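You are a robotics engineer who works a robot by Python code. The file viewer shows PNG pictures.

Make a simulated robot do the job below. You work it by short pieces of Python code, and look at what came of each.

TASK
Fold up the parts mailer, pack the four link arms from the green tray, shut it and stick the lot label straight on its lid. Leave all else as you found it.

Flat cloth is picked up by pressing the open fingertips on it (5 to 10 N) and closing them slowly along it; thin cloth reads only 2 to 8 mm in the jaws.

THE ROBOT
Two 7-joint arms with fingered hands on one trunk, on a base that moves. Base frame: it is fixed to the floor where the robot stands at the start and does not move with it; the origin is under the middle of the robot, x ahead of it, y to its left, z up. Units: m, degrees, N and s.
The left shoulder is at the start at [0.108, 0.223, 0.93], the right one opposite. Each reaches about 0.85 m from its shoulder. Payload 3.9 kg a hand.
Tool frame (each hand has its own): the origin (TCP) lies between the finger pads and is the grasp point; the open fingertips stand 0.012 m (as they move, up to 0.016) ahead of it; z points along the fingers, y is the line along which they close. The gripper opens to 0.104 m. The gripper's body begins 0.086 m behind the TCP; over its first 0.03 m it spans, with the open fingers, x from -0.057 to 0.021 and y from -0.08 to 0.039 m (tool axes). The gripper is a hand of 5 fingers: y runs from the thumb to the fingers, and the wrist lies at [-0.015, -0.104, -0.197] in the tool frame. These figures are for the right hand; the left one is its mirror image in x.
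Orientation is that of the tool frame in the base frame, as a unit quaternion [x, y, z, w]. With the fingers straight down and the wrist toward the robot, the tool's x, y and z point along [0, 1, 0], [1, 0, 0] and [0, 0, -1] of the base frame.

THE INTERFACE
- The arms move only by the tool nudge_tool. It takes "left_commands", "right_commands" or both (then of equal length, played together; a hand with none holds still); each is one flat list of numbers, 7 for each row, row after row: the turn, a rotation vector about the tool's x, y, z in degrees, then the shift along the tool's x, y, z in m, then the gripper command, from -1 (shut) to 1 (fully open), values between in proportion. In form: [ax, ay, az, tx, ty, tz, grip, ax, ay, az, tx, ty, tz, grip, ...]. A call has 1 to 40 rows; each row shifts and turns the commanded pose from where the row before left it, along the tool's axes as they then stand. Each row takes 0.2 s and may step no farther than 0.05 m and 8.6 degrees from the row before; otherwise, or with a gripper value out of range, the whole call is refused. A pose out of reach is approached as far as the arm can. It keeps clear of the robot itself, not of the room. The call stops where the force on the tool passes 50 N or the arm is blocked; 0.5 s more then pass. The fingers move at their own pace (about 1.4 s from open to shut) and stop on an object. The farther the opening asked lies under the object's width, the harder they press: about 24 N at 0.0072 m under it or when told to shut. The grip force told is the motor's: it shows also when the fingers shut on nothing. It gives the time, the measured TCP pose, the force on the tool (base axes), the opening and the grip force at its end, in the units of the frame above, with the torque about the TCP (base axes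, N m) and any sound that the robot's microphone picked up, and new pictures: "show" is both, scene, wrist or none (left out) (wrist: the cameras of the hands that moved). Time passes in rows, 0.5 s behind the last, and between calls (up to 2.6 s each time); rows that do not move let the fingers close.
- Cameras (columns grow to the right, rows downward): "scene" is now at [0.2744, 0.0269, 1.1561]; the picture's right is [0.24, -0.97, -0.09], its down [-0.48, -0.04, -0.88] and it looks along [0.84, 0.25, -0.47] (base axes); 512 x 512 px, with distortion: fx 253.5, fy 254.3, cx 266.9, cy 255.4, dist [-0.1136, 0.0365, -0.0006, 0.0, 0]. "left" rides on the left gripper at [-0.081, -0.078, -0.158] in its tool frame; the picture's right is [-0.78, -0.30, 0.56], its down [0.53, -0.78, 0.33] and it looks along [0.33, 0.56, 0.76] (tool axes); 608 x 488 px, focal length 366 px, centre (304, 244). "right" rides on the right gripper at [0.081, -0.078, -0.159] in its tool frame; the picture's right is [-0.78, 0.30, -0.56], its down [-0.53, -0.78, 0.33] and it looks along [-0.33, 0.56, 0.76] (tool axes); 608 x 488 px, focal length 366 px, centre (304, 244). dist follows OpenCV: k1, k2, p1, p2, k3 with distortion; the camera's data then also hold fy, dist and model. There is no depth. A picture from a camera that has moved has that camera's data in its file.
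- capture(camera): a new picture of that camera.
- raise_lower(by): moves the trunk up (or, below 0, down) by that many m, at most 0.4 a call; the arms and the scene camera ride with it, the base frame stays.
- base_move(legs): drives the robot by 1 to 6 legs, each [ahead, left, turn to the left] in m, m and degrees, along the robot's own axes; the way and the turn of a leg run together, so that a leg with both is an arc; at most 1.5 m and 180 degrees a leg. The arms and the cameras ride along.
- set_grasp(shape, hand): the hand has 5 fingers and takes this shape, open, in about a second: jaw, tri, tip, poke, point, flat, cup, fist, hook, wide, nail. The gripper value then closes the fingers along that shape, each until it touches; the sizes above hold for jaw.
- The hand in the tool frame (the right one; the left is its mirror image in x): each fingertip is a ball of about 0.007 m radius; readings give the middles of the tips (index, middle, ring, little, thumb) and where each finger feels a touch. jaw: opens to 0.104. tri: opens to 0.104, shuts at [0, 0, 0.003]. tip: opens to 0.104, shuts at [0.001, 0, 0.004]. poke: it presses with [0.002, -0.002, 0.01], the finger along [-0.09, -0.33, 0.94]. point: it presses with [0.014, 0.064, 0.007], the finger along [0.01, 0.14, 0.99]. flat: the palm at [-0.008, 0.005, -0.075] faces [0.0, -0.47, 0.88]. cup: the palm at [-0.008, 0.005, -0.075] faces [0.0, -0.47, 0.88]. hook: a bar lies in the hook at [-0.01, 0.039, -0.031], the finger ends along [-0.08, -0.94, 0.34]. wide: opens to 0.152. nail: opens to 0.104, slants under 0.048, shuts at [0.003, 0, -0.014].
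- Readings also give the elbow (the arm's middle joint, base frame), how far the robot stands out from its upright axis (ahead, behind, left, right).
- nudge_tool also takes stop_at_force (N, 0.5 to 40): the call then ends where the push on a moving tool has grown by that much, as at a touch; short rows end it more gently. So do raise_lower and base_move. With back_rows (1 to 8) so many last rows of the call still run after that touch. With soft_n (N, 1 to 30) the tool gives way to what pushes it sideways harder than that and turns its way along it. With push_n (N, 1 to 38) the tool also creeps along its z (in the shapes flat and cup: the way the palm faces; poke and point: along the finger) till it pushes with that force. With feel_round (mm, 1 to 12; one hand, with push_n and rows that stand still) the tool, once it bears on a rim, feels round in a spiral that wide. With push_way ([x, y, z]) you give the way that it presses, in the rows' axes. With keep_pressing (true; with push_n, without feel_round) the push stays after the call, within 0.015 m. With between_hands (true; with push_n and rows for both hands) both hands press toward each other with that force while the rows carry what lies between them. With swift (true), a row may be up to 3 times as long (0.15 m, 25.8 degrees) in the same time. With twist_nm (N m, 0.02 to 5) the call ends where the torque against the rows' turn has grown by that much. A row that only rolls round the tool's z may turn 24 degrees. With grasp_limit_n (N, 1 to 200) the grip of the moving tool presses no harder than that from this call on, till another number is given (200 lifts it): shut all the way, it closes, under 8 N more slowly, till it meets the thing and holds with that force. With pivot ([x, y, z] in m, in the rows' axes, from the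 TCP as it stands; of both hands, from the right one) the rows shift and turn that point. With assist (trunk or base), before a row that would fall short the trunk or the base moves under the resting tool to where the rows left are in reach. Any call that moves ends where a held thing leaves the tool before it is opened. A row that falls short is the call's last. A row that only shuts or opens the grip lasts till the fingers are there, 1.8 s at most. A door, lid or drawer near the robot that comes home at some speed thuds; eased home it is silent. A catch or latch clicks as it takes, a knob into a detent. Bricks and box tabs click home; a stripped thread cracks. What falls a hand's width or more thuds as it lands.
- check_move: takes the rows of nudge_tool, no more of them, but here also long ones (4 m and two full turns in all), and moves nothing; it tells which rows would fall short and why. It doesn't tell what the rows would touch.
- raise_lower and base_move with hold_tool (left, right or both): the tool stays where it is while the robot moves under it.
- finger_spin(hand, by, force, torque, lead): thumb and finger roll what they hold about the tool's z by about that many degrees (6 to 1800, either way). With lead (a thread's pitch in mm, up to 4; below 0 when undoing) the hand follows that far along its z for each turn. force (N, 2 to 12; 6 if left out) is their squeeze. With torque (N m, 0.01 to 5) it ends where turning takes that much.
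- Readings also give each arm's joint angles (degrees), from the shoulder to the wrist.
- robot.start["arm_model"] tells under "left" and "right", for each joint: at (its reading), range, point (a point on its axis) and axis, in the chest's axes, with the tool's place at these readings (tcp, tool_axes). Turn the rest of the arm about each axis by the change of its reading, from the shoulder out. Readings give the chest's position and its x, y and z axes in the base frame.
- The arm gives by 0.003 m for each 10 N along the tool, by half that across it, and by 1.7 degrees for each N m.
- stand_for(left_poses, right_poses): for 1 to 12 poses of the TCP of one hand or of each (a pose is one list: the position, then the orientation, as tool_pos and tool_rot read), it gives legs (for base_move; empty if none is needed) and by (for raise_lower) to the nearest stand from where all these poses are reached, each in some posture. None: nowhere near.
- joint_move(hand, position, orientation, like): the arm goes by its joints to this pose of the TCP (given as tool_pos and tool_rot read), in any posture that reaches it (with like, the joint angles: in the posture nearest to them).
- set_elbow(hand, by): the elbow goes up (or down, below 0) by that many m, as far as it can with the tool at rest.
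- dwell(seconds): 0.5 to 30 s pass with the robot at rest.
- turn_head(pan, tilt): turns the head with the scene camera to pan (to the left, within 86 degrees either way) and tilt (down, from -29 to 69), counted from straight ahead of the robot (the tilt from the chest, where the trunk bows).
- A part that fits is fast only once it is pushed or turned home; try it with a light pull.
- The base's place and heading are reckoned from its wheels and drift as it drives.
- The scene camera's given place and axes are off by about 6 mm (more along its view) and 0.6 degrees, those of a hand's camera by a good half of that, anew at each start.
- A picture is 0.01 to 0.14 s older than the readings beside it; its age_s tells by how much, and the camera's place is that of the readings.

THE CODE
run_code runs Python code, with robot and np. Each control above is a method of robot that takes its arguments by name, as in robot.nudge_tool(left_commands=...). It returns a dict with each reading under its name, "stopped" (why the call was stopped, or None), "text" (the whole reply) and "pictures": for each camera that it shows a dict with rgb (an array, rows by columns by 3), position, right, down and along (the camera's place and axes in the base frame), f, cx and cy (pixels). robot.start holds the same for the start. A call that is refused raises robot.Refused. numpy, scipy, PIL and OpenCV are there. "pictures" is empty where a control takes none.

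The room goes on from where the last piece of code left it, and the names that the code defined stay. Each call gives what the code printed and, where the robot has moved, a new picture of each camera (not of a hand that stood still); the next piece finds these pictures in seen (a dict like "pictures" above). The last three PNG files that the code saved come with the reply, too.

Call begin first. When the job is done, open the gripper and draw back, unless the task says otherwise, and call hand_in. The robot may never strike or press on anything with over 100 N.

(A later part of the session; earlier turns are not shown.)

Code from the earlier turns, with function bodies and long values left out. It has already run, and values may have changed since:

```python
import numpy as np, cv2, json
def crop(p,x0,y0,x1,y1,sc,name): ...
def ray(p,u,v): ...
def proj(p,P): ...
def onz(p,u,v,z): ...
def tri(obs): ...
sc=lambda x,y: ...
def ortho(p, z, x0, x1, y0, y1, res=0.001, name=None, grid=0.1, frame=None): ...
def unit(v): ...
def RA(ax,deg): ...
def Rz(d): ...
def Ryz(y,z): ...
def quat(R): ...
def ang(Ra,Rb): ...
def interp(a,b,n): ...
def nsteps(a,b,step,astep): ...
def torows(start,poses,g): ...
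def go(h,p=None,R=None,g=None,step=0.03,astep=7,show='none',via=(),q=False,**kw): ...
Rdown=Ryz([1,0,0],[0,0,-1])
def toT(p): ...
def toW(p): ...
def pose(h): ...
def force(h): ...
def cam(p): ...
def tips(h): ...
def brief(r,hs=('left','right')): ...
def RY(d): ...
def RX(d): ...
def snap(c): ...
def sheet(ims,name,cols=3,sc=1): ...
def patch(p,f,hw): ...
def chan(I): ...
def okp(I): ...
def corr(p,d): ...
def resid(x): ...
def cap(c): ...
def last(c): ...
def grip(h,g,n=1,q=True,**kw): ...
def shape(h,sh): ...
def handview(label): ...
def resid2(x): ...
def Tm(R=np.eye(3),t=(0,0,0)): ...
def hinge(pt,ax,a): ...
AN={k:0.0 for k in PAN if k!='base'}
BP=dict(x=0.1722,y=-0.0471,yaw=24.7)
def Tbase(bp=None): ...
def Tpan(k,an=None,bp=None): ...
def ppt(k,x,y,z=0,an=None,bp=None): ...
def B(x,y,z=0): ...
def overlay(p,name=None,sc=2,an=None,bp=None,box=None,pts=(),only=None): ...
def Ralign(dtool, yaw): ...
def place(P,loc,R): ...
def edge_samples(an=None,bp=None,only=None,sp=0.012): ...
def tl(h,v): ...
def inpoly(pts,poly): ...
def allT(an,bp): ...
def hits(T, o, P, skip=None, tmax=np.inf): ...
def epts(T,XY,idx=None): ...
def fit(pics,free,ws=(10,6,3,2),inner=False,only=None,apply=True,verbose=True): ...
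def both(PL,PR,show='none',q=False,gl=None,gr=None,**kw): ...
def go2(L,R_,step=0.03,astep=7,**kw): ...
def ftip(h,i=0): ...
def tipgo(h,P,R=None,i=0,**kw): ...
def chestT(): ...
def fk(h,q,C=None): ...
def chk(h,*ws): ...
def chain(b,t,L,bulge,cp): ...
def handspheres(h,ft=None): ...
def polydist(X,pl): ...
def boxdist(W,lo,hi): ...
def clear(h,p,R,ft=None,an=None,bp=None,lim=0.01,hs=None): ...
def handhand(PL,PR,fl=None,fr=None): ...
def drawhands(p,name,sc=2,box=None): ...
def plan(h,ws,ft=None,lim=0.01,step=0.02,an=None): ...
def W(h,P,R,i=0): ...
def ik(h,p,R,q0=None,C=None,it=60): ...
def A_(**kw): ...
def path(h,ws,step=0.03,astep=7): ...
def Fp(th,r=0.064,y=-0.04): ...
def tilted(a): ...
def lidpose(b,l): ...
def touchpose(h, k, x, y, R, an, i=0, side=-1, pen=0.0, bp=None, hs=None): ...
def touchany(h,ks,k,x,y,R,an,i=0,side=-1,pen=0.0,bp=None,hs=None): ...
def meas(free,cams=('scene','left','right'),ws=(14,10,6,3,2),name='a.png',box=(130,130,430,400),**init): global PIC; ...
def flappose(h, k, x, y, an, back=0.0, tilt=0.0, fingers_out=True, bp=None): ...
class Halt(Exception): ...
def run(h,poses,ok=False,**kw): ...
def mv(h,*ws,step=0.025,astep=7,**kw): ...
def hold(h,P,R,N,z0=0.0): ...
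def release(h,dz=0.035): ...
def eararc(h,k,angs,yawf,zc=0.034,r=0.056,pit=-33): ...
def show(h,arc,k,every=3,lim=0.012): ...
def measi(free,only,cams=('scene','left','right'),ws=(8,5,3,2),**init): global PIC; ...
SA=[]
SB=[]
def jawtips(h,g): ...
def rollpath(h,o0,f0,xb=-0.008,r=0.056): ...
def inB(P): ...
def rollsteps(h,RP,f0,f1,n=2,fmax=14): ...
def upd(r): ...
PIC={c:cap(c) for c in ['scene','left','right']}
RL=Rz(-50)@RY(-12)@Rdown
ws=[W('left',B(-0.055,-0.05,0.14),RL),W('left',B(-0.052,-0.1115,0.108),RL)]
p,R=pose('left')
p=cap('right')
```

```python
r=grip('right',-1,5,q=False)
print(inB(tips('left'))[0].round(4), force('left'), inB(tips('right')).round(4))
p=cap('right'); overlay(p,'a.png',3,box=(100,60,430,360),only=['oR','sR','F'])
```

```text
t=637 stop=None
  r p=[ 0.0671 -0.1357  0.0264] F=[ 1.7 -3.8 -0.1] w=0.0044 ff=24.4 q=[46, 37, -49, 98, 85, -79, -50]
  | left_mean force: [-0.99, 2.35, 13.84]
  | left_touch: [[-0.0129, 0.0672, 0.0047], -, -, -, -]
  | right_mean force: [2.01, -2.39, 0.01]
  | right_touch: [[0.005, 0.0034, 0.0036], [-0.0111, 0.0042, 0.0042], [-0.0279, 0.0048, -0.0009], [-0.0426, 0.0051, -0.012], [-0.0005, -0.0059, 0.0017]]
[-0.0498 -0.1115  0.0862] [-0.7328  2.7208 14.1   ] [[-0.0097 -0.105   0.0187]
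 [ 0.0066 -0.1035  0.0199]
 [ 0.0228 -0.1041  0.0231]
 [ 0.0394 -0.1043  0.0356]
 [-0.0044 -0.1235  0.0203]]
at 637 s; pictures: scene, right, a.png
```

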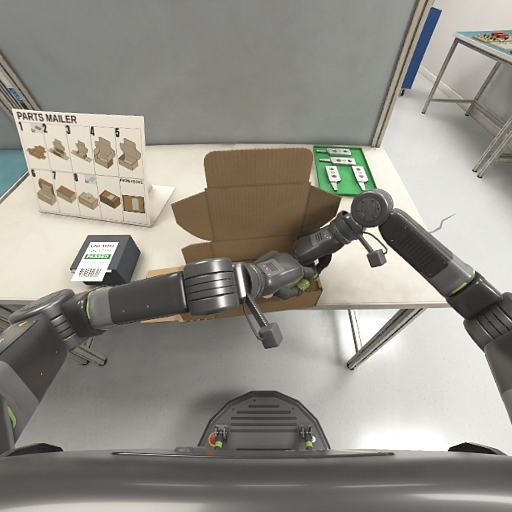

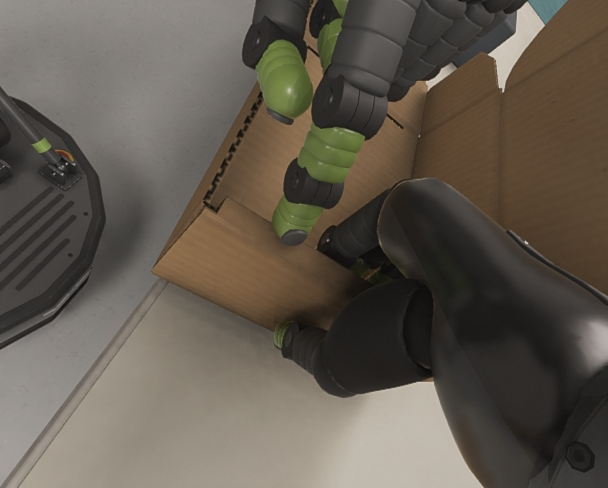

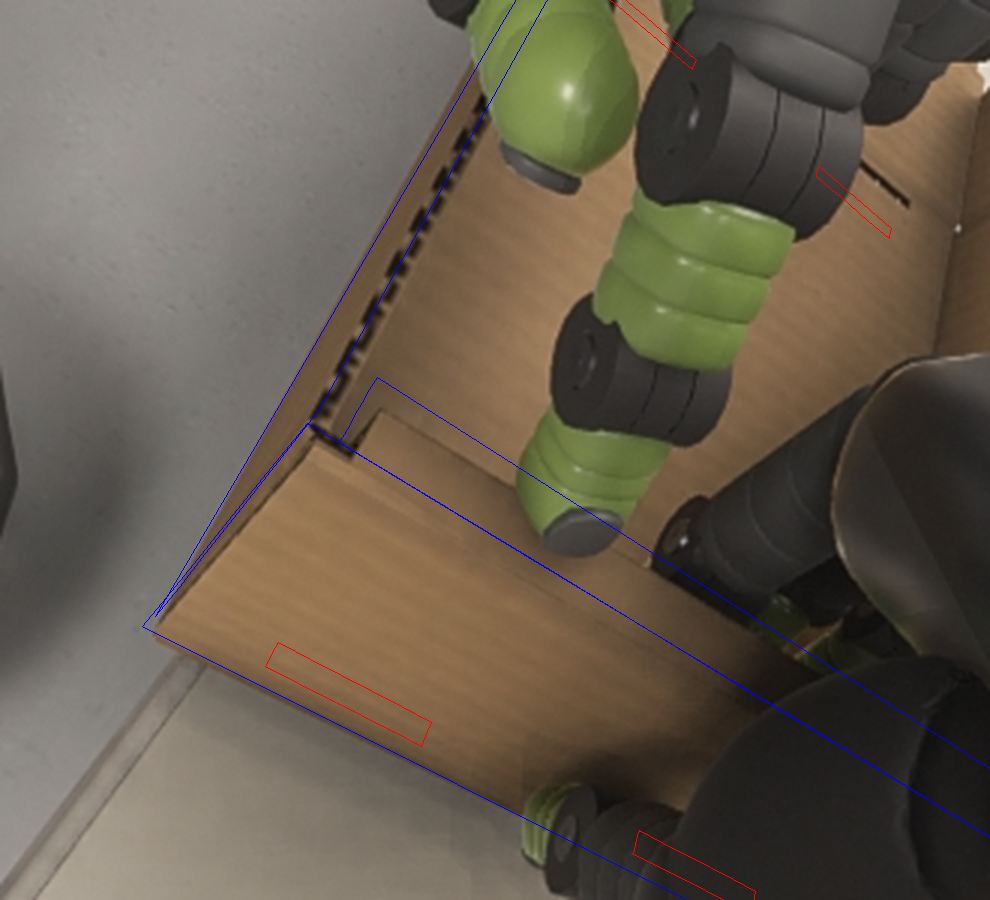

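```python
r=grip('right',-0.84,4,q=False)
print(inB(tips('left'))[0].round(4), force('left'), inB(tips('right')).round(4))
release('left',0.03)
r=grip('right',-0.72,4,q=False)
print(inB(tips('right')).round(4))
p=cap('right'); overlay(p,'a.png',3,box=(100,60,430,360),only=['oR','sR','F'])
```

```text
>> heard click, click
t=639 stop=None
  r p=[ 0.0689 -0.1349  0.0282] F=[-0.3 -1.4 -0.6] w=0.0096 ff=0.1 q=[47, 36, -49, 98, 84, -79, -49]
  | left_mean force: [-0.43, 2.17, 13.29]
  | left_touch: [[-0.012, 0.0665, 0.0055], -, -, -, -]
  | right_mean force: [0.62, -1.67, -0.46]
  | right_touch: [-, -, -, -, [0.0012, -0.0065, 0.0022]]
  | heard: click, click
[-0.0499 -0.1105  0.0861] [-0.5804  2.4826 13.1   ] [[-0.0067 -0.1016  0.0212]
 [ 0.0081 -0.1028  0.0205]
 [ 0.0254 -0.1026  0.0251]
 [ 0.0414 -0.1028  0.0375]
 [-0.0026 -0.1267  0.0226]]
t=643 stop=None
  r p=[ 0.0687 -0.1321  0.0281] F=[-0.6 -0.4 -0.9] w=0.0151 ff=0.1 q=[46, 36, -49, 98, 84, -79, -49]
  | left_mean force: [-0.06, 0.0, -0.08]
  | right_mean force: [0.1, 0.06, 0.11]
[[-0.0078 -0.095   0.0208]
 [ 0.0091 -0.0958  0.0206]
 [ 0.0262 -0.0956  0.025 ]
 [ 0.0414 -0.0938  0.0373]
 [-0.0031 -0.1248  0.0219]]
at 643 s; pictures: scene, right, left, a.png
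```

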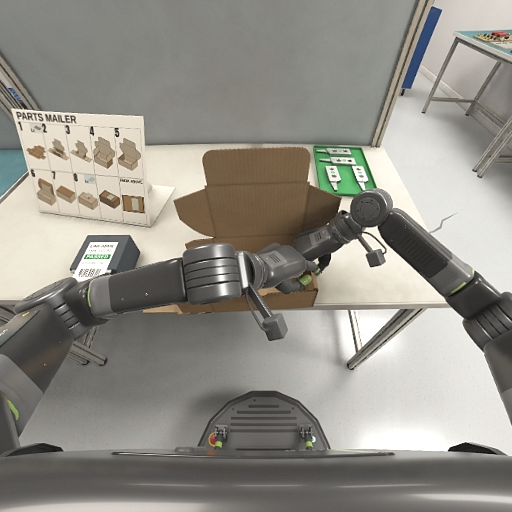

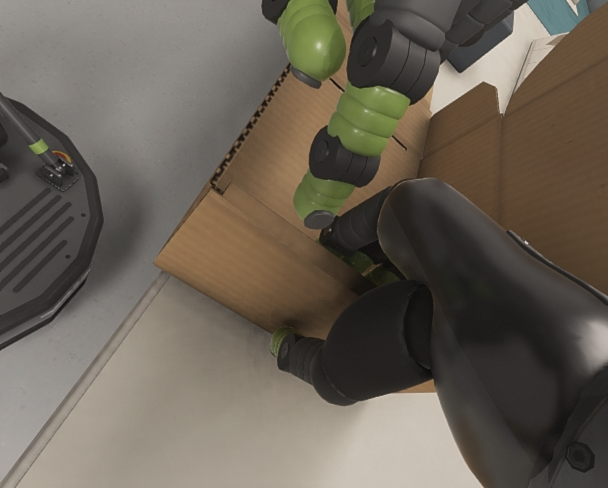

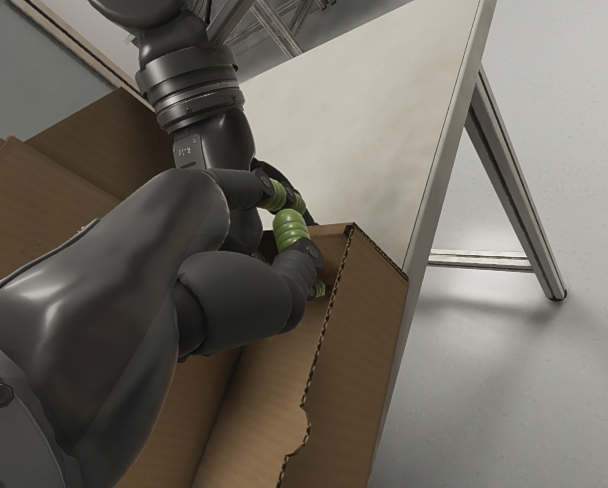

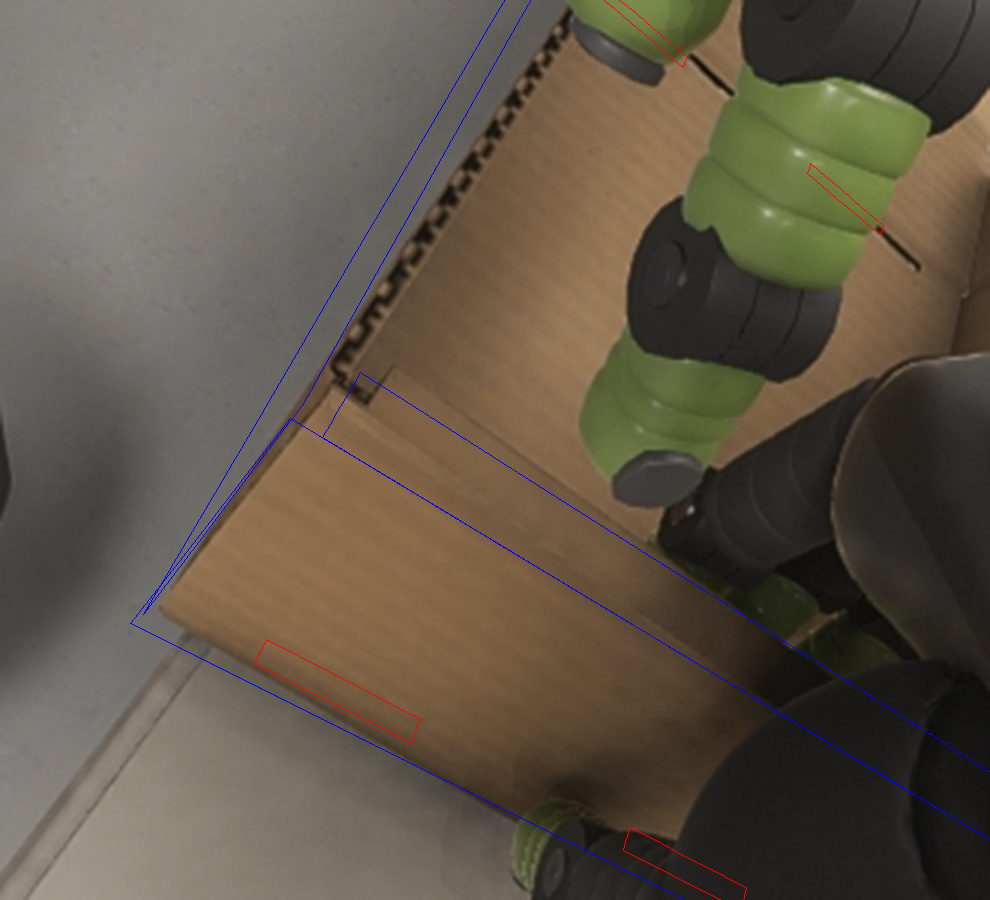

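```python
AN['sR']=90;AN['iR']=90
RL=Rz(-50)@RY(-12)@Rdown
ws=[W('left',B(-0.06,-0.05,0.15),RL),(np.array([-0.04,0.12,0.17]),Rz(-60)@RY(-10)@Rdown)]
plan('left',ws)
mv('left',*ws,q=True)
grip('right',-0.4,3)
p,R=pose('right')
plan('right',[(p+[0,0,0.10],R),(p+[-0.03,-0.02,0.12],R)],lim=0.015)
```

```text
[-0.025 -0.025  0.14 ] [ 54  36 -62 140  42 -76  39] e0.000 {} ('ind3', 'palm', 58)
[-0.04  0.12  0.17] [ 52  73 -49 141  84 -53   3] e0.000 {} ('ind3', 'palm', 180)
[ 0.067 -0.133  0.129] [ 56  36 -46 102  90 -88 -40] e0.000 {'eFR': ('ind3', 11), 'eBR': ('mid3', 12), 'oR': ('th3', 8), 'iR': ('mid3', 10), 'sR': ('th3', 9)} ('ind3', 'ind1', 154)
[ 0.037 -0.153  0.149] [ 55  41 -43 109  94 -89 -37] e0.000 {} ('ind3', 'ind1', 160)
at 648 s; pictures: scene, right, left
```

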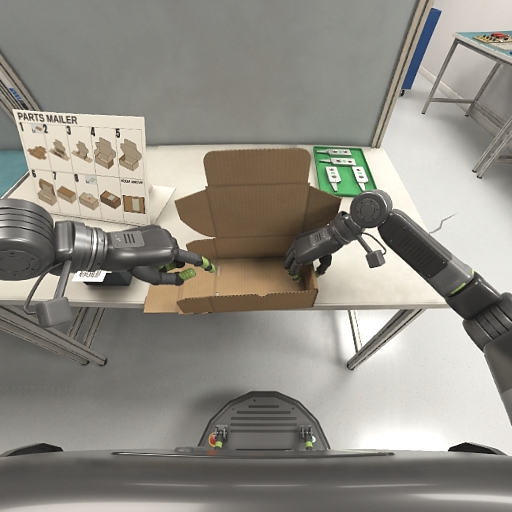

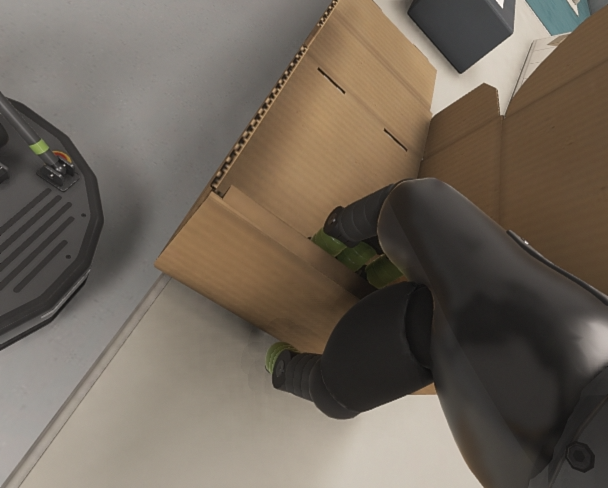

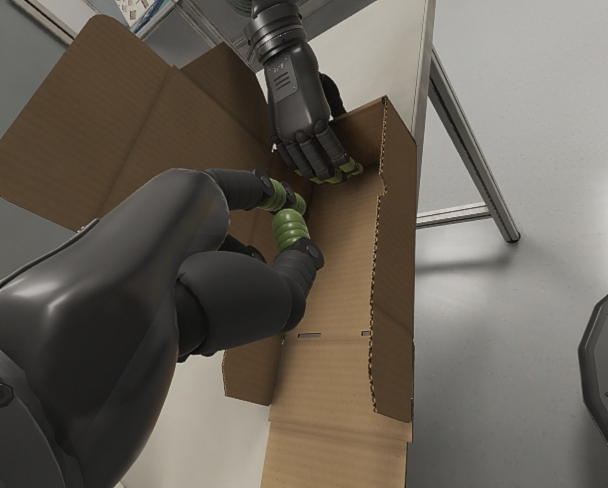

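```python
meas(['x','y','yaw','F','B','lid','tuck','dL','dR','eFL','eBL'],yaw=4,x=0.062,y=-0.022)
print(AN,BP)
sheet([overlay(PIC['left'],None,1.4),overlay(PIC['right'],None,1.4)],'b.png',2)
print([ (e,w[0].round(3)) for e,w in SA][:20]); print([ (e,w[0].round(3)) for e,w in SB][:30])
```

```text
fit {'x': 0.0644, 'y': -0.023, 'yaw': 3.8, 'F': 88.3, 'B': 86.3, 'lid': 2.8, 'tuck': -1.7, 'dL': 1.7, 'dR': 9.9, 'eFL': -0.3, 'eBL': 1.3} n 536 med 0.51
{'F': np.float64(88.25809731038592), 'B': np.float64(86.33753819494493), 'lid': np.float64(2.778180698493107), 'tuck': np.float64(-1.6865936960126473), 'eFL': np.float64(-0.2798990471129889), 'eBL': np.float64(1.3359302097759853), 'dL': np.float64(1.6678407678597968), 'oL': 0.0, 'sL': 0.0, 'iL': 0.0, 'eFR': np.float64(96.33677399679577), 'eBR': 95, 'dR': np.float64(9.917964748719907), 'oR': np.float64(90.16823008682253), 'sR': 90, 'iR': 90} {'x': np.float64(0.06436218862921392), 'y': np.float64(-0.023033835809663807), 'yaw': np.float64(3.8405702633886767), 'pitch': 0, 'z': 0, 'roll': 0}
[(0, array([-0.035, -0.291, -0.063])), (5, array([-0.032, -0.293, -0.051])), (10, array([-0.028, -0.294, -0.04 ])), (15, array([-0.025, -0.294, -0.029])), (20, array([-0.025, -0.294, -0.018])), (25, array([-0.025, -0.292, -0.007])), (30, array([-0.025, -0.29 ,  0.003])), (35, array([-0.025, -0.287,  0.014])), (40, array([-0.025, -0.283,  0.023])), (45, array([-0.025, -0.279,  0.033])), (50, array([-0.024, -0.274,  0.042])), (55, array([-0.024, -0.268,  0.05 ])), (60, array([-0.023, -0.262,  0.058]))]
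[((65, 9.833333333333334), array([-0.013, -0.253,  0.071])), ((70, 10.666666666666666), array([-0.003, -0.245,  0.079])), ((75, 11.5), array([ 0.006, -0.236,  0.087])), ((80, 12.333333333333334), array([ 0.016, -0.225,  0.095])), ((85, 13.166666666666668), array([ 0.026, -0.213,  0.1  ])), ((90, 14.0), array([ 0.037, -0.2  ,  0.105])), ((90, 20), array([ 0.047, -0.195,  0.111])), ((90, 26), array([ 0.047, -0.19 ,  0.111])), ((90, 32), array([ 0.046, -0.185,  0.111])), ((90, 38), array([ 0.046, -0.181,  0.111])), ((90, 44), array([ 0.046, -0.177,  0.11 ])), ((90, 50), array([ 0.046, -0.173,  0.108])), ((90, 56), array([ 0.046, -0.169,  0.106])), ((90, 62), array([ 0.046, -0.166,  0.104])), ((90, 68), array([ 0.046, -0.163,  0.101])), ((90, 74), array([ 0.046, -0.161,  0.098])), ((90, 80), array([ 0.046, -0.159,  0.095])), ((90, 86), array([ 0.045, -0.157,  0.092])), ((90, 92), array([ 0.045, -0.156,  0.088])), ((90, 98), array([ 0.045, -0.155,  0.083])), ((90, 104), array([ 0.045, -0.155,  0.077])), ((90, 110), array([ 0.045, -0.154,  0.075]))]
at 648 s; pictures: a.png, b.png
```

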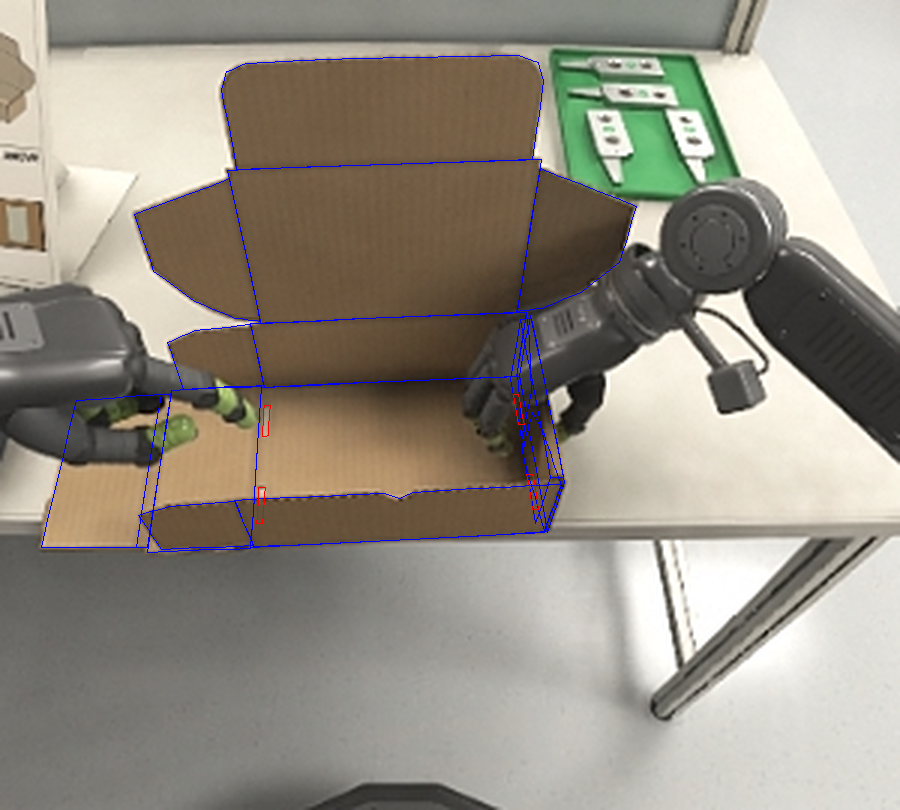

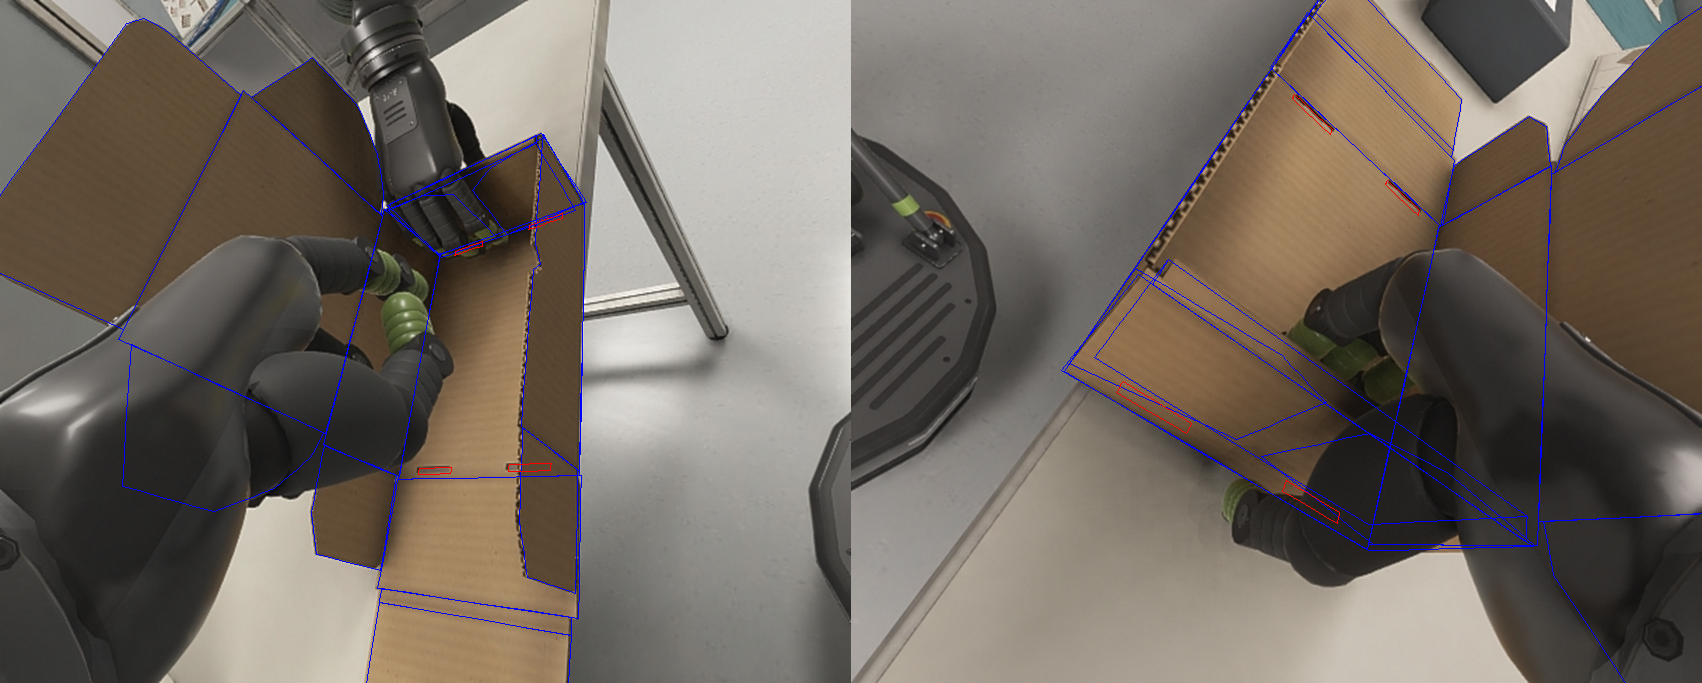

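```python
print(inB(pose('right')[0]), inB(tips('right')).round(4))
R=Rz(BP['yaw']+90)@Rdown
go('right',B(-0.004,-0.1115,0.027),R,step=0.005,astep=2)
grip('right',-0.75,3)
r=grip('right',-1,4,q=False)
print(inB(tips('right')).round(4))
meas(['x','y','yaw','roll'])
```

```text
[[-0.0044 -0.1098  0.0259]] [[-0.0101 -0.0879  0.0218]
 [ 0.0063 -0.0871  0.0215]
 [ 0.0232 -0.0859  0.0247]
 [ 0.0377 -0.084   0.0384]
 [-0.0037 -0.1328  0.0236]]
t=648 stop=None
  r p=[ 0.0684 -0.1347  0.0296] F=[ 1.  -0.1  0.4] w=0.0313 ff=0.1 q=[46, 37, -49, 98, 84, -78, -49]
   err mm [ 0.5255 -0.1718 -0.4   ] deg 0.4
t=651 stop=None
  r p=[ 0.0685 -0.1353  0.0293] F=[-0.1 -0.2  0.1] w=0.0049 ff=24.0 q=[46, 37, -49, 98, 85, -78, -49]
  | left_mean force: [-0.3, -0.14, 0.0]
  | right_mean force: [-0.08, -0.19, 0.11]
  | right_touch: [[0.0039, 0.0052, 0.0039], [-0.0105, 0.004, 0.0036], [-0.0273, 0.002, 0.0], [-0.0425, -0.0001, -0.0124], [0.0004, -0.0046, 0.0027]]
[[-0.0069 -0.1027  0.0227]
 [ 0.0073 -0.1033  0.0235]
 [ 0.0236 -0.1046  0.026 ]
 [ 0.0403 -0.1061  0.0381]
 [-0.0035 -0.121   0.024 ]]
fit {'x': 0.0735, 'y': -0.0239, 'yaw': -0.7, 'roll': 0.1} n 500 med 0.48
at 651 s; pictures: scene, right, a.png
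```

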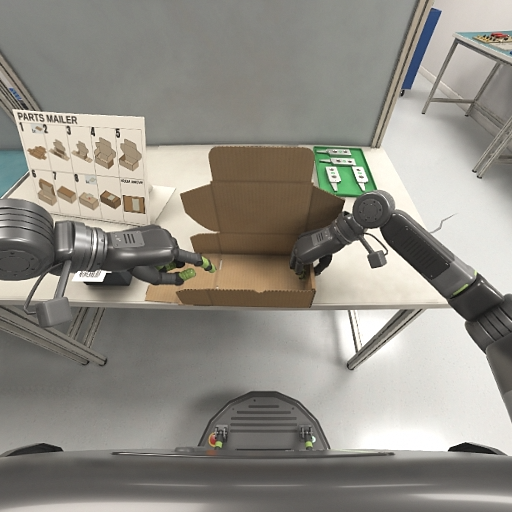

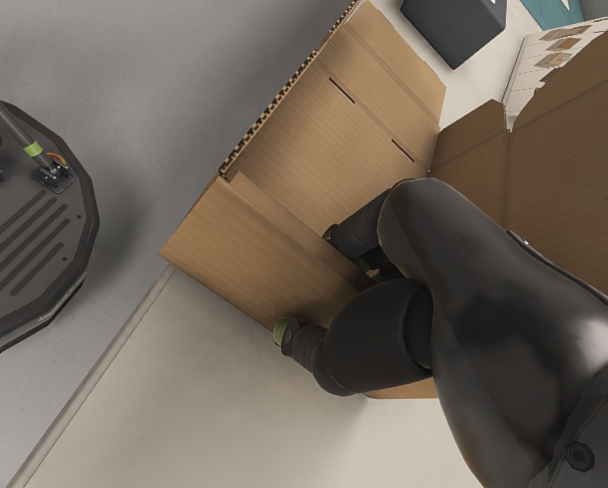

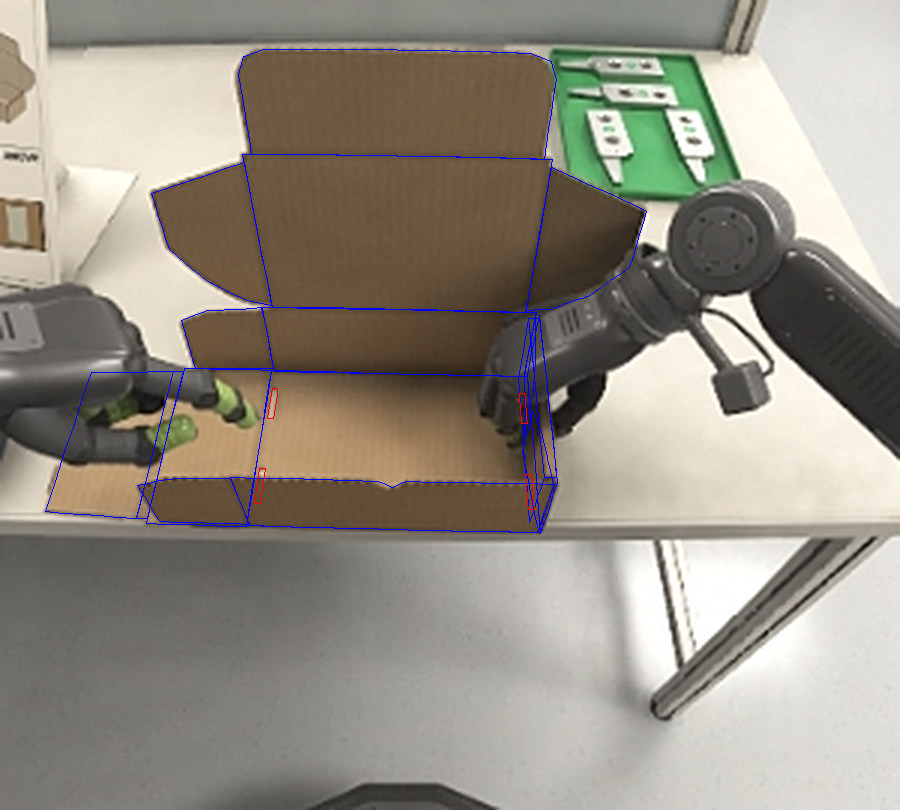

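```python
def movebox(h,x,y,yaw,dz=0.0,**kw):
    T0=Tbase(); bp=dict(BP); bp.update(x=x,y=y,yaw=yaw,roll=0,pitch=0); T1=Tbase(bp); D=T1@np.linalg.inv(T0)
    p,R=pose(h); w=(D[:3,:3]@p+D[:3,3]+[0,0,dz],D[:3,:3]@R)
    r=mv(h,w,step=0.01,astep=2,**kw); BP.update(bp); return r
BP['roll']=0
p0=pose('right')[0]
r=upd(robot.base_move(legs=[[0,-0.12,0]])); brief(r)
d=pose('right')[0]-p0; BP['x']+=d[0];BP['y']+=d[1]
meas(['x','y','yaw'],name=None)
movebox('right',0.052,BP['y'],5)
meas(['x','y','yaw','F','B'])
```

```text
t=653 stop=None
  l p=[-0.0383  0.0005  0.1705] F=[-0.4  0.7 -0.5] w=0.0000 ff=0.1 q=[52, 73, -48, 141, 83, -54, 4]
  r p=[ 0.0696 -0.2565  0.0295] F=[ 0.5 -0.8  0. ] w=0.0039 ff=24.0 q=[46, 37, -49, 98, 84, -78, -49]
  | right_touch: [[0.0076, 0.0059, 0.0042], [-0.0103, 0.0035, 0.0033], [-0.0268, 0.001, 0.0], -, [0.0002, -0.0047, 0.0027]]
fit {'x': 0.0841, 'y': -0.1434, 'yaw': -4.7} n 481 med 0.75
t=655 stop=None
  r p=[ 0.0564 -0.2569  0.0295] F=[-0.2 -0.4 -0.3] w=0.0047 ff=23.7 q=[47, 36, -50, 97, 88, -82, -57]
  | right_touch: [[0.0035, 0.0055, 0.0032], [-0.0095, 0.0048, 0.0026], [-0.0282, 0.0023, 0.0001], [-0.0409, 0.0012, -0.0126], [-0.004, -0.0049, 0.0026]]
   err mm [-0.535   0.4561 -0.    ] deg 0.5
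fit {'x': 0.0437, 'y': -0.144, 'yaw': 9.0, 'F': 88.2, 'B': 86.4} n 513 med 0.5
at 655 s; pictures: scene, right, left, a.png
```

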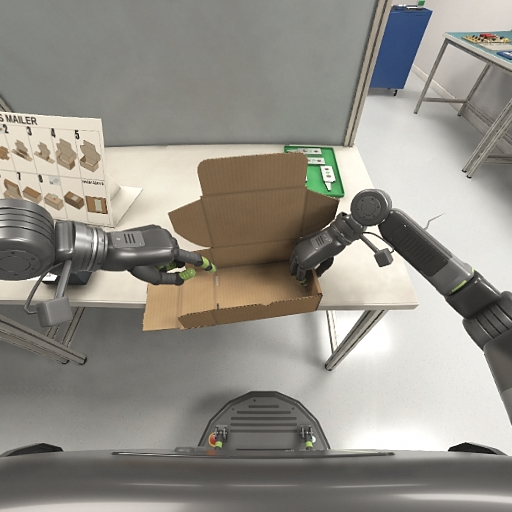

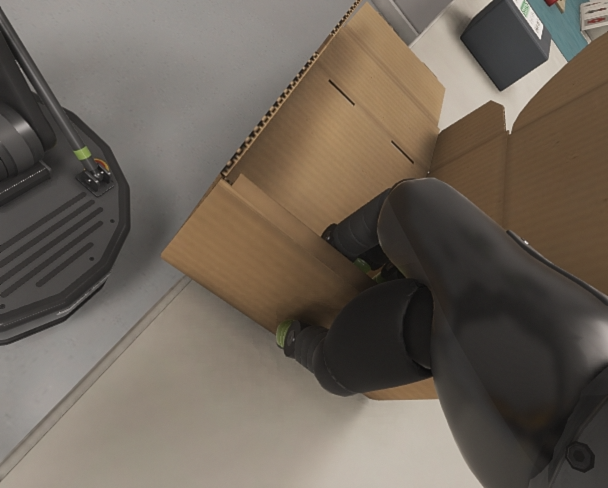

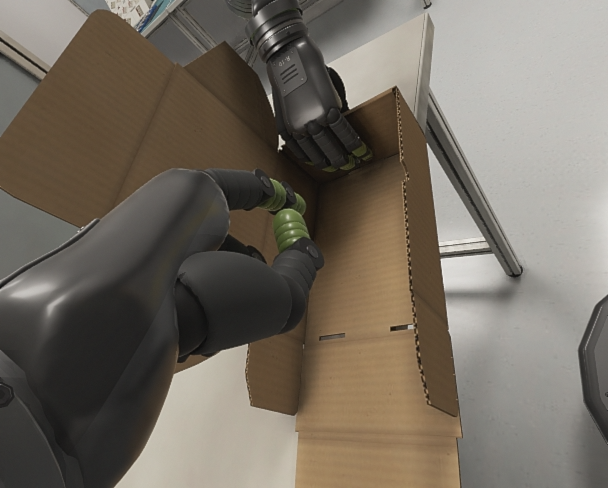

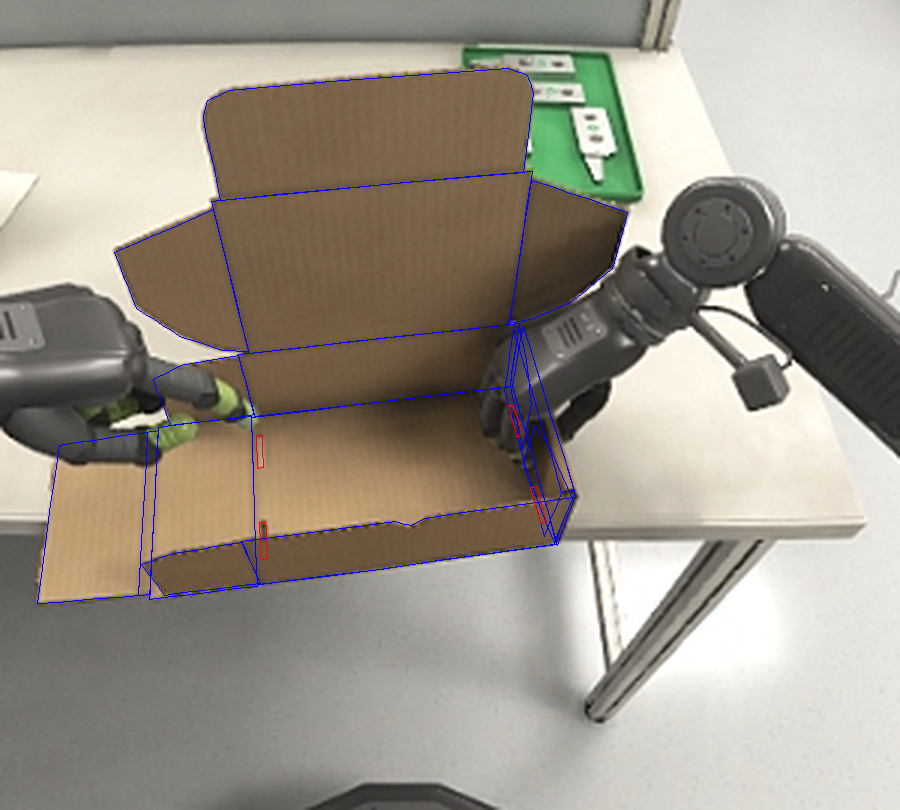

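```python
p,R=pose('right')
mv('right',(p+[0.0,0,0],Rz(-7)@R),step=0.01,astep=1.5,q=True)
meas(['x','y','yaw'],name=None,yaw=5,x=0.052)
```

```text
fit {'x': 0.0602, 'y': -0.1439, 'yaw': 1.7} n 501 med 0.5
at 656 s; pictures: scene, right
```

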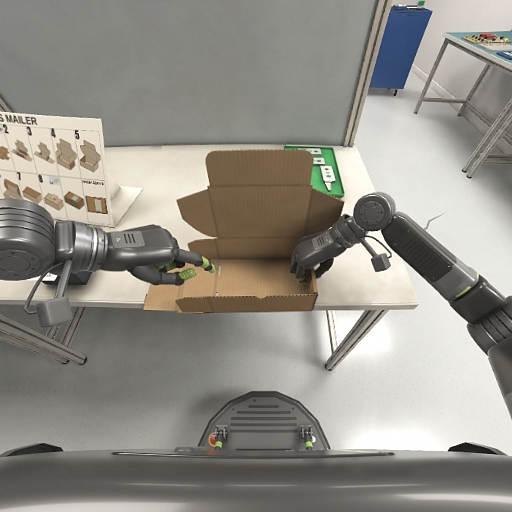

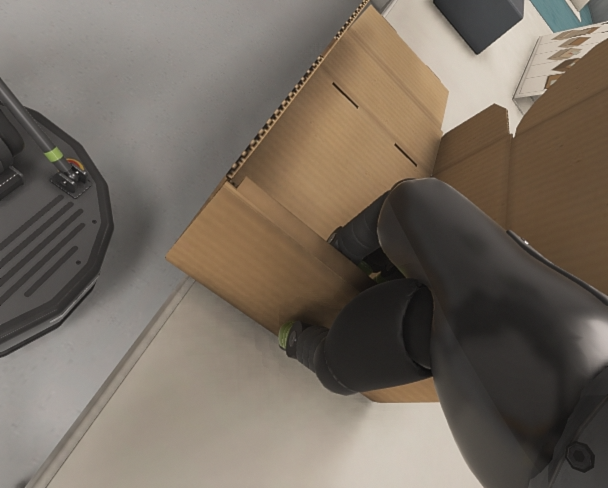

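```python
p,R=pose('right')
mv('right',(p+[-0.011,0,0],R),step=0.004,q=True)
grip('right',-0.3,5)
meas(['x','y','yaw'],name=None,x=0.05)
p,R=pose('right')
ft=jawtips('right',0.05)
for yb in [0.02,0.0,-0.03]:
  for yw,pit in [(88,0),(80,0),(88,5)]:
    Rh=Rz(BP['yaw']+yw)@RY(pit)@Rdown
    print(yb,yw,pit,clear('right',B(-0.008,yb,0.011),Rh,ft,lim=0.02), ik('right',B(-0.008,yb,0.011),Rh)[0].round())
```

```text
fit {'x': 0.0514, 'y': -0.145, 'yaw': -0.0} n 421 med 0.5
0.02 88 0 {'base': ('ind3', 0), 'lid': ('wrist', 16), 'dR': ('wrist', 19), 'table': ('ind3', 3)} [ 46.  22. -57. 100.  67. -73. -28.]
0.02 80 0 {'base': ('ind3', 0), 'table': ('ind3', 3)} [ 45.  23. -57. 103.  61. -71. -18.]
0.02 88 5 {'base': ('ind3', -3), 'lid': ('wrist', 15), 'tuck': ('wrist', 17), 'table': ('ind3', 0)} [ 49.  20. -60.  99.  65. -77. -25.]
0.0 88 0 {'base': ('ind3', 0), 'lid': ('wrist', 16), 'dR': ('wrist', 15), 'table': ('ind3', 3)} [ 46.  25. -56. 101.  69. -73. -29.]
0.0 80 0 {'base': ('ind3', 0), 'table': ('ind3', 3)} [ 44.  26. -56. 104.  63. -71. -19.]
0.0 88 5 {'base': ('ind3', -3), 'lid': ('wrist', 15), 'tuck': ('wrist', 17), 'dR': ('wrist', 18), 'table': ('ind3', 0)} [ 48.  23. -58. 100.  67. -77. -26.]
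-0.03 88 0 {'base': ('ind3', 0), 'dR': ('wrist', 10), 'table': ('ind3', 3)} [ 45.  29. -54. 103.  72. -73. -32.]
-0.03 80 0 {'base': ('ind3', 0), 'table': ('ind3', 3)} [ 43.  30. -54. 106.  66. -71. -22.]
-0.03 88 5 {'base': ('ind3', -3), 'lid': ('wrist', 16), 'tuck': ('wrist', 20), 'dR': ('wrist', 12), 'table': ('ind3', 0)} [ 47.  27. -57. 102.  69. -77. -28.]
at 659 s; pictures: scene, right
```

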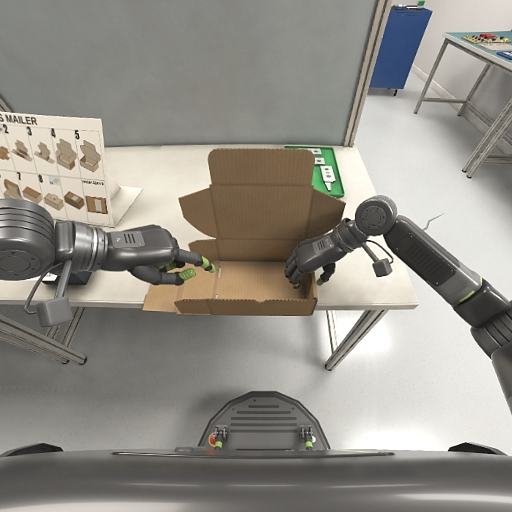

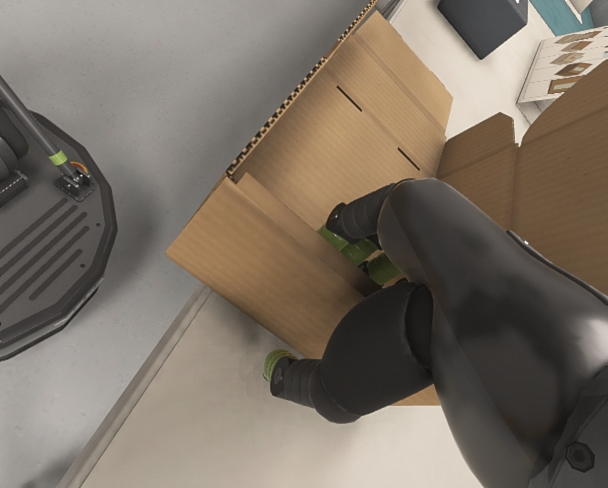

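```python
p,R=pose('right')
mv('right',(p+[0.003,0,0],Rz(3.5)@R),step=0.004,astep=2,q=True)
grip('right',-0.75,3);grip('right',-0.88,3);grip('right',-1,3)
grip('right',-0.3,5)
meas(['x','y','yaw'],name=None,x=0.046,yaw=3)
p,R=pose('right')
Rh=Rz(BP['yaw']+82)@Rdown
ws=[(p+[0,0,0.085],R),(B(-0.008,-0.0,0.115),Rh)]
plan('right',ws,lim=0.014)
```

```text
fit {'x': 0.0512, 'y': -0.1429, 'yaw': 0.9} n 441 med 1.01
[ 0.049 -0.256  0.113] [ 53  38 -46 104  92 -88 -45] e0.000 {'eFR': ('ind3', 10), 'eBR': ('mid3', 14), 'dR': ('wrist', 12), 'oR': ('th3', 13), 'iR': ('ind3', 9), 'sR': ('ind3', 11)} ('ind3', 'ind1', 149)
[ 0.043 -0.143  0.118] [ 56  25 -53 108  73 -81 -14] e0.000 {} ('ind3', 'ind1', 59)
at 667 s; pictures: scene, right
```

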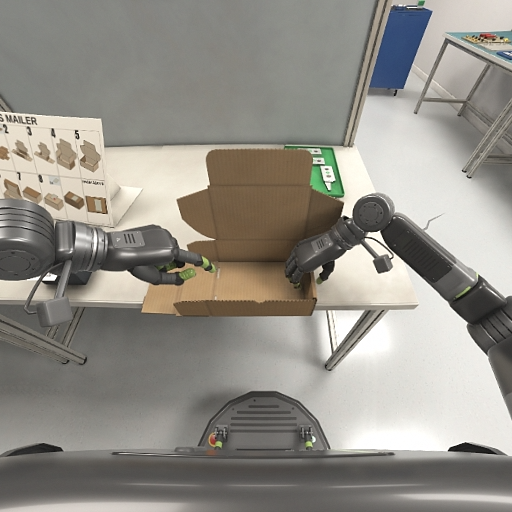

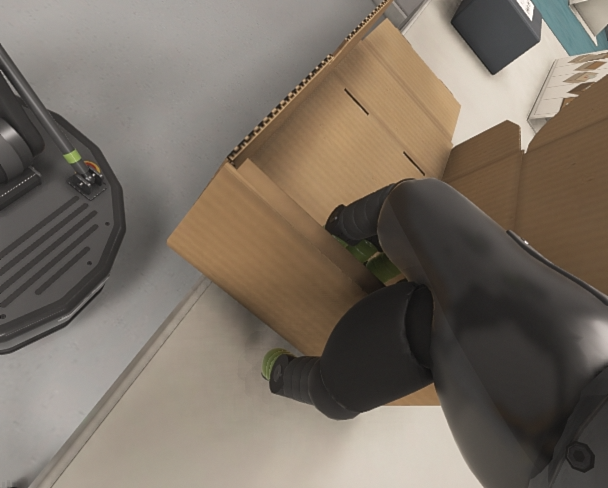

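```python
meas(['x','y','yaw','F','B','lid','tuck','dL','dR','eFL','eBL'])
sheet([overlay(PIC['left'],None,1.4),overlay(PIC['right'],None,1.4)],'b.png',2)
```

```text
fit {'x': 0.0501, 'y': -0.1419, 'yaw': 0.9, 'F': 89.3, 'B': 84.0, 'lid': 2.1, 'tuck': -3.3, 'dL': -0.6, 'dR': 9.9, 'eFL': 2.4, 'eBL': 0.0} n 461 med 0.49
at 667 s; pictures: a.png, b.png
```

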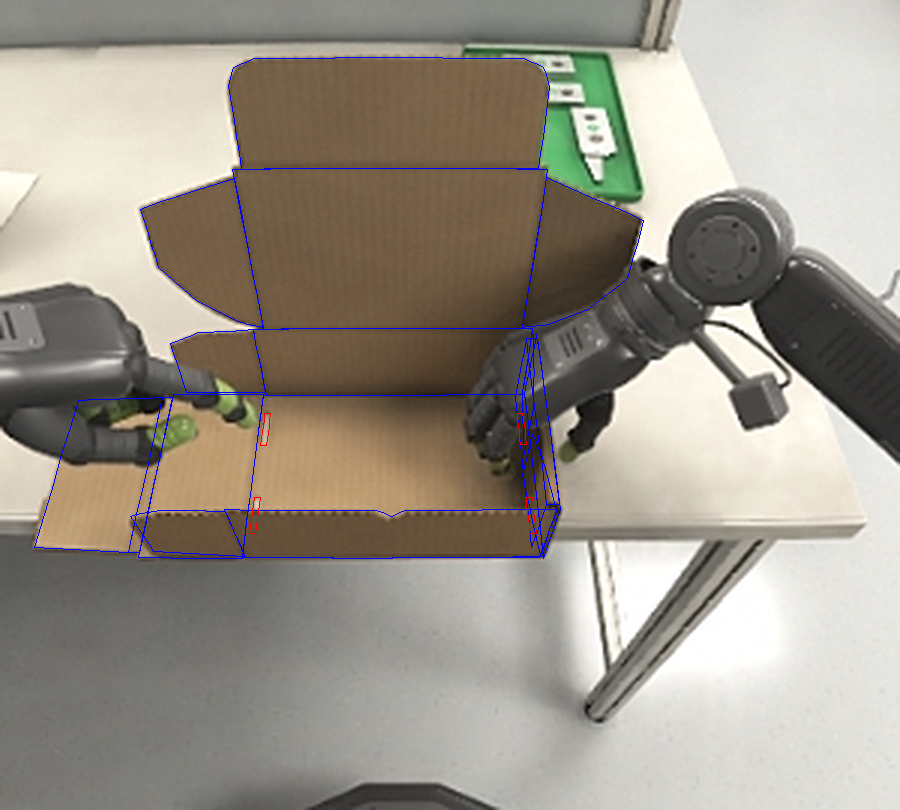

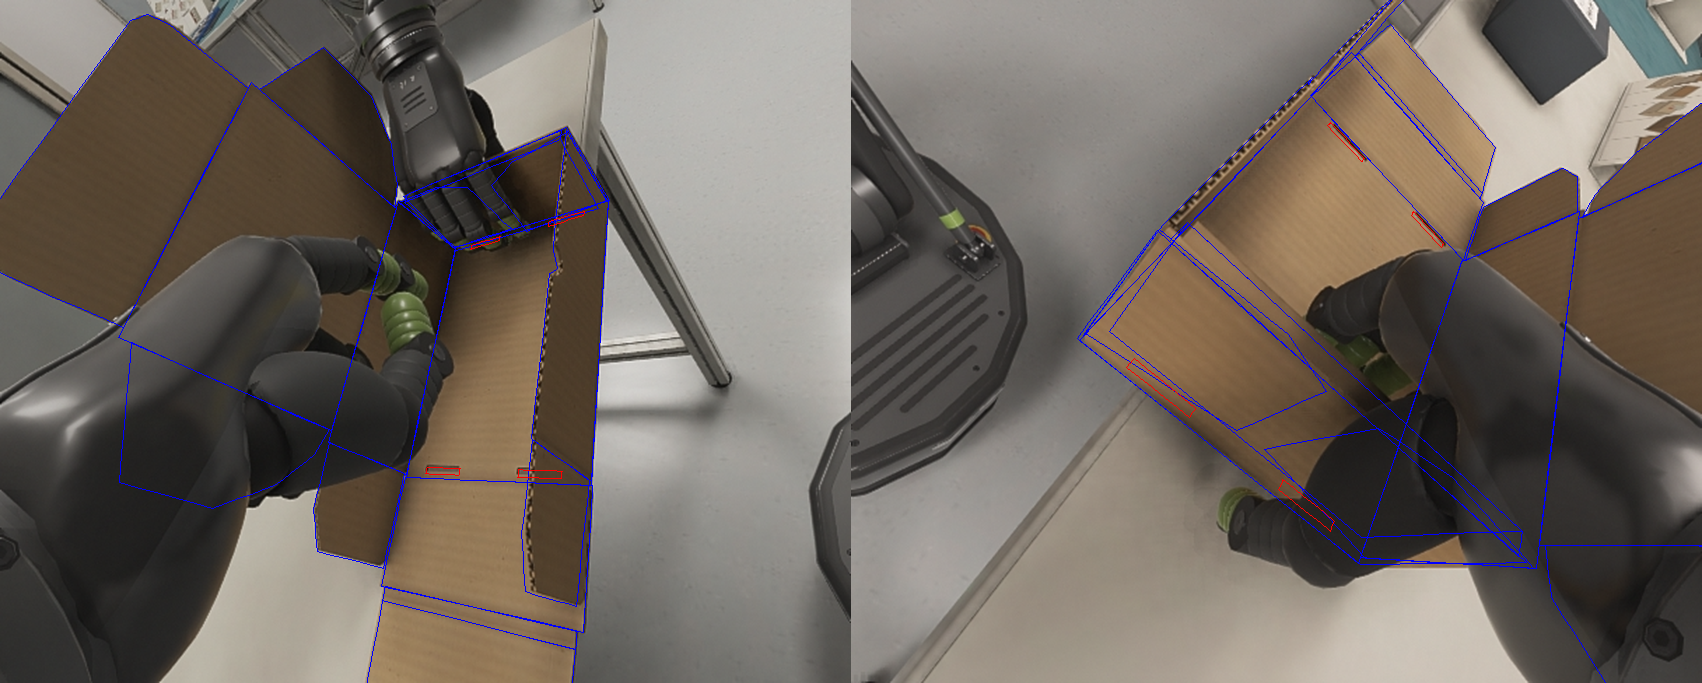

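```python
p,R=pose('right')
grip('right',-0.1,3)
R2=Rz(BP['yaw']+90)@Rdown
Rh=Rz(BP['yaw']+82)@Rdown
p1=B(-0.012,-0.1125,0.03)
ws=[(p1,R2),(p1+[0,0,0.085],R2),(B(-0.008,-0.0,0.115),Rh),(B(-0.008,0.0,0.025),Rh)]
plan('right',ws,lim=0.016)
mv('right',*ws[:2],q=True)
meas(['x','y','yaw','F','B','lid','tuck','dL','dR'])
```

```text
[ 0.04  -0.255  0.033] [ 43  40 -48 107  82 -76 -41] e0.000 {'sR': ('lit1', 15), 'iR': ('lit1', 15)} ('ind3', 'palm', 170)
[ 0.04  -0.255  0.118] [ 52  40 -45 111  88 -84 -33] e0.000 {'iR': ('ind3', 15)} ('ind3', 'ind1', 142)
[ 0.042 -0.142  0.118] [ 56  25 -53 109  73 -81 -14] e0.000 {} ('ind3', 'ind1', 57)
[ 0.042 -0.142  0.028] [ 47  26 -57 104  66 -72 -21] e0.000 {'base': ('mid3', 14)} ('ind3', 'palm', 91)
fit {'x': 0.0501, 'y': -0.1433, 'yaw': 0.9, 'F': 86.6, 'B': 84.5, 'lid': 1.8, 'tuck': -5.4, 'dL': -1.2, 'dR': -3.3} n 573 med 0.41
at 669 s; pictures: scene, right, a.png
```

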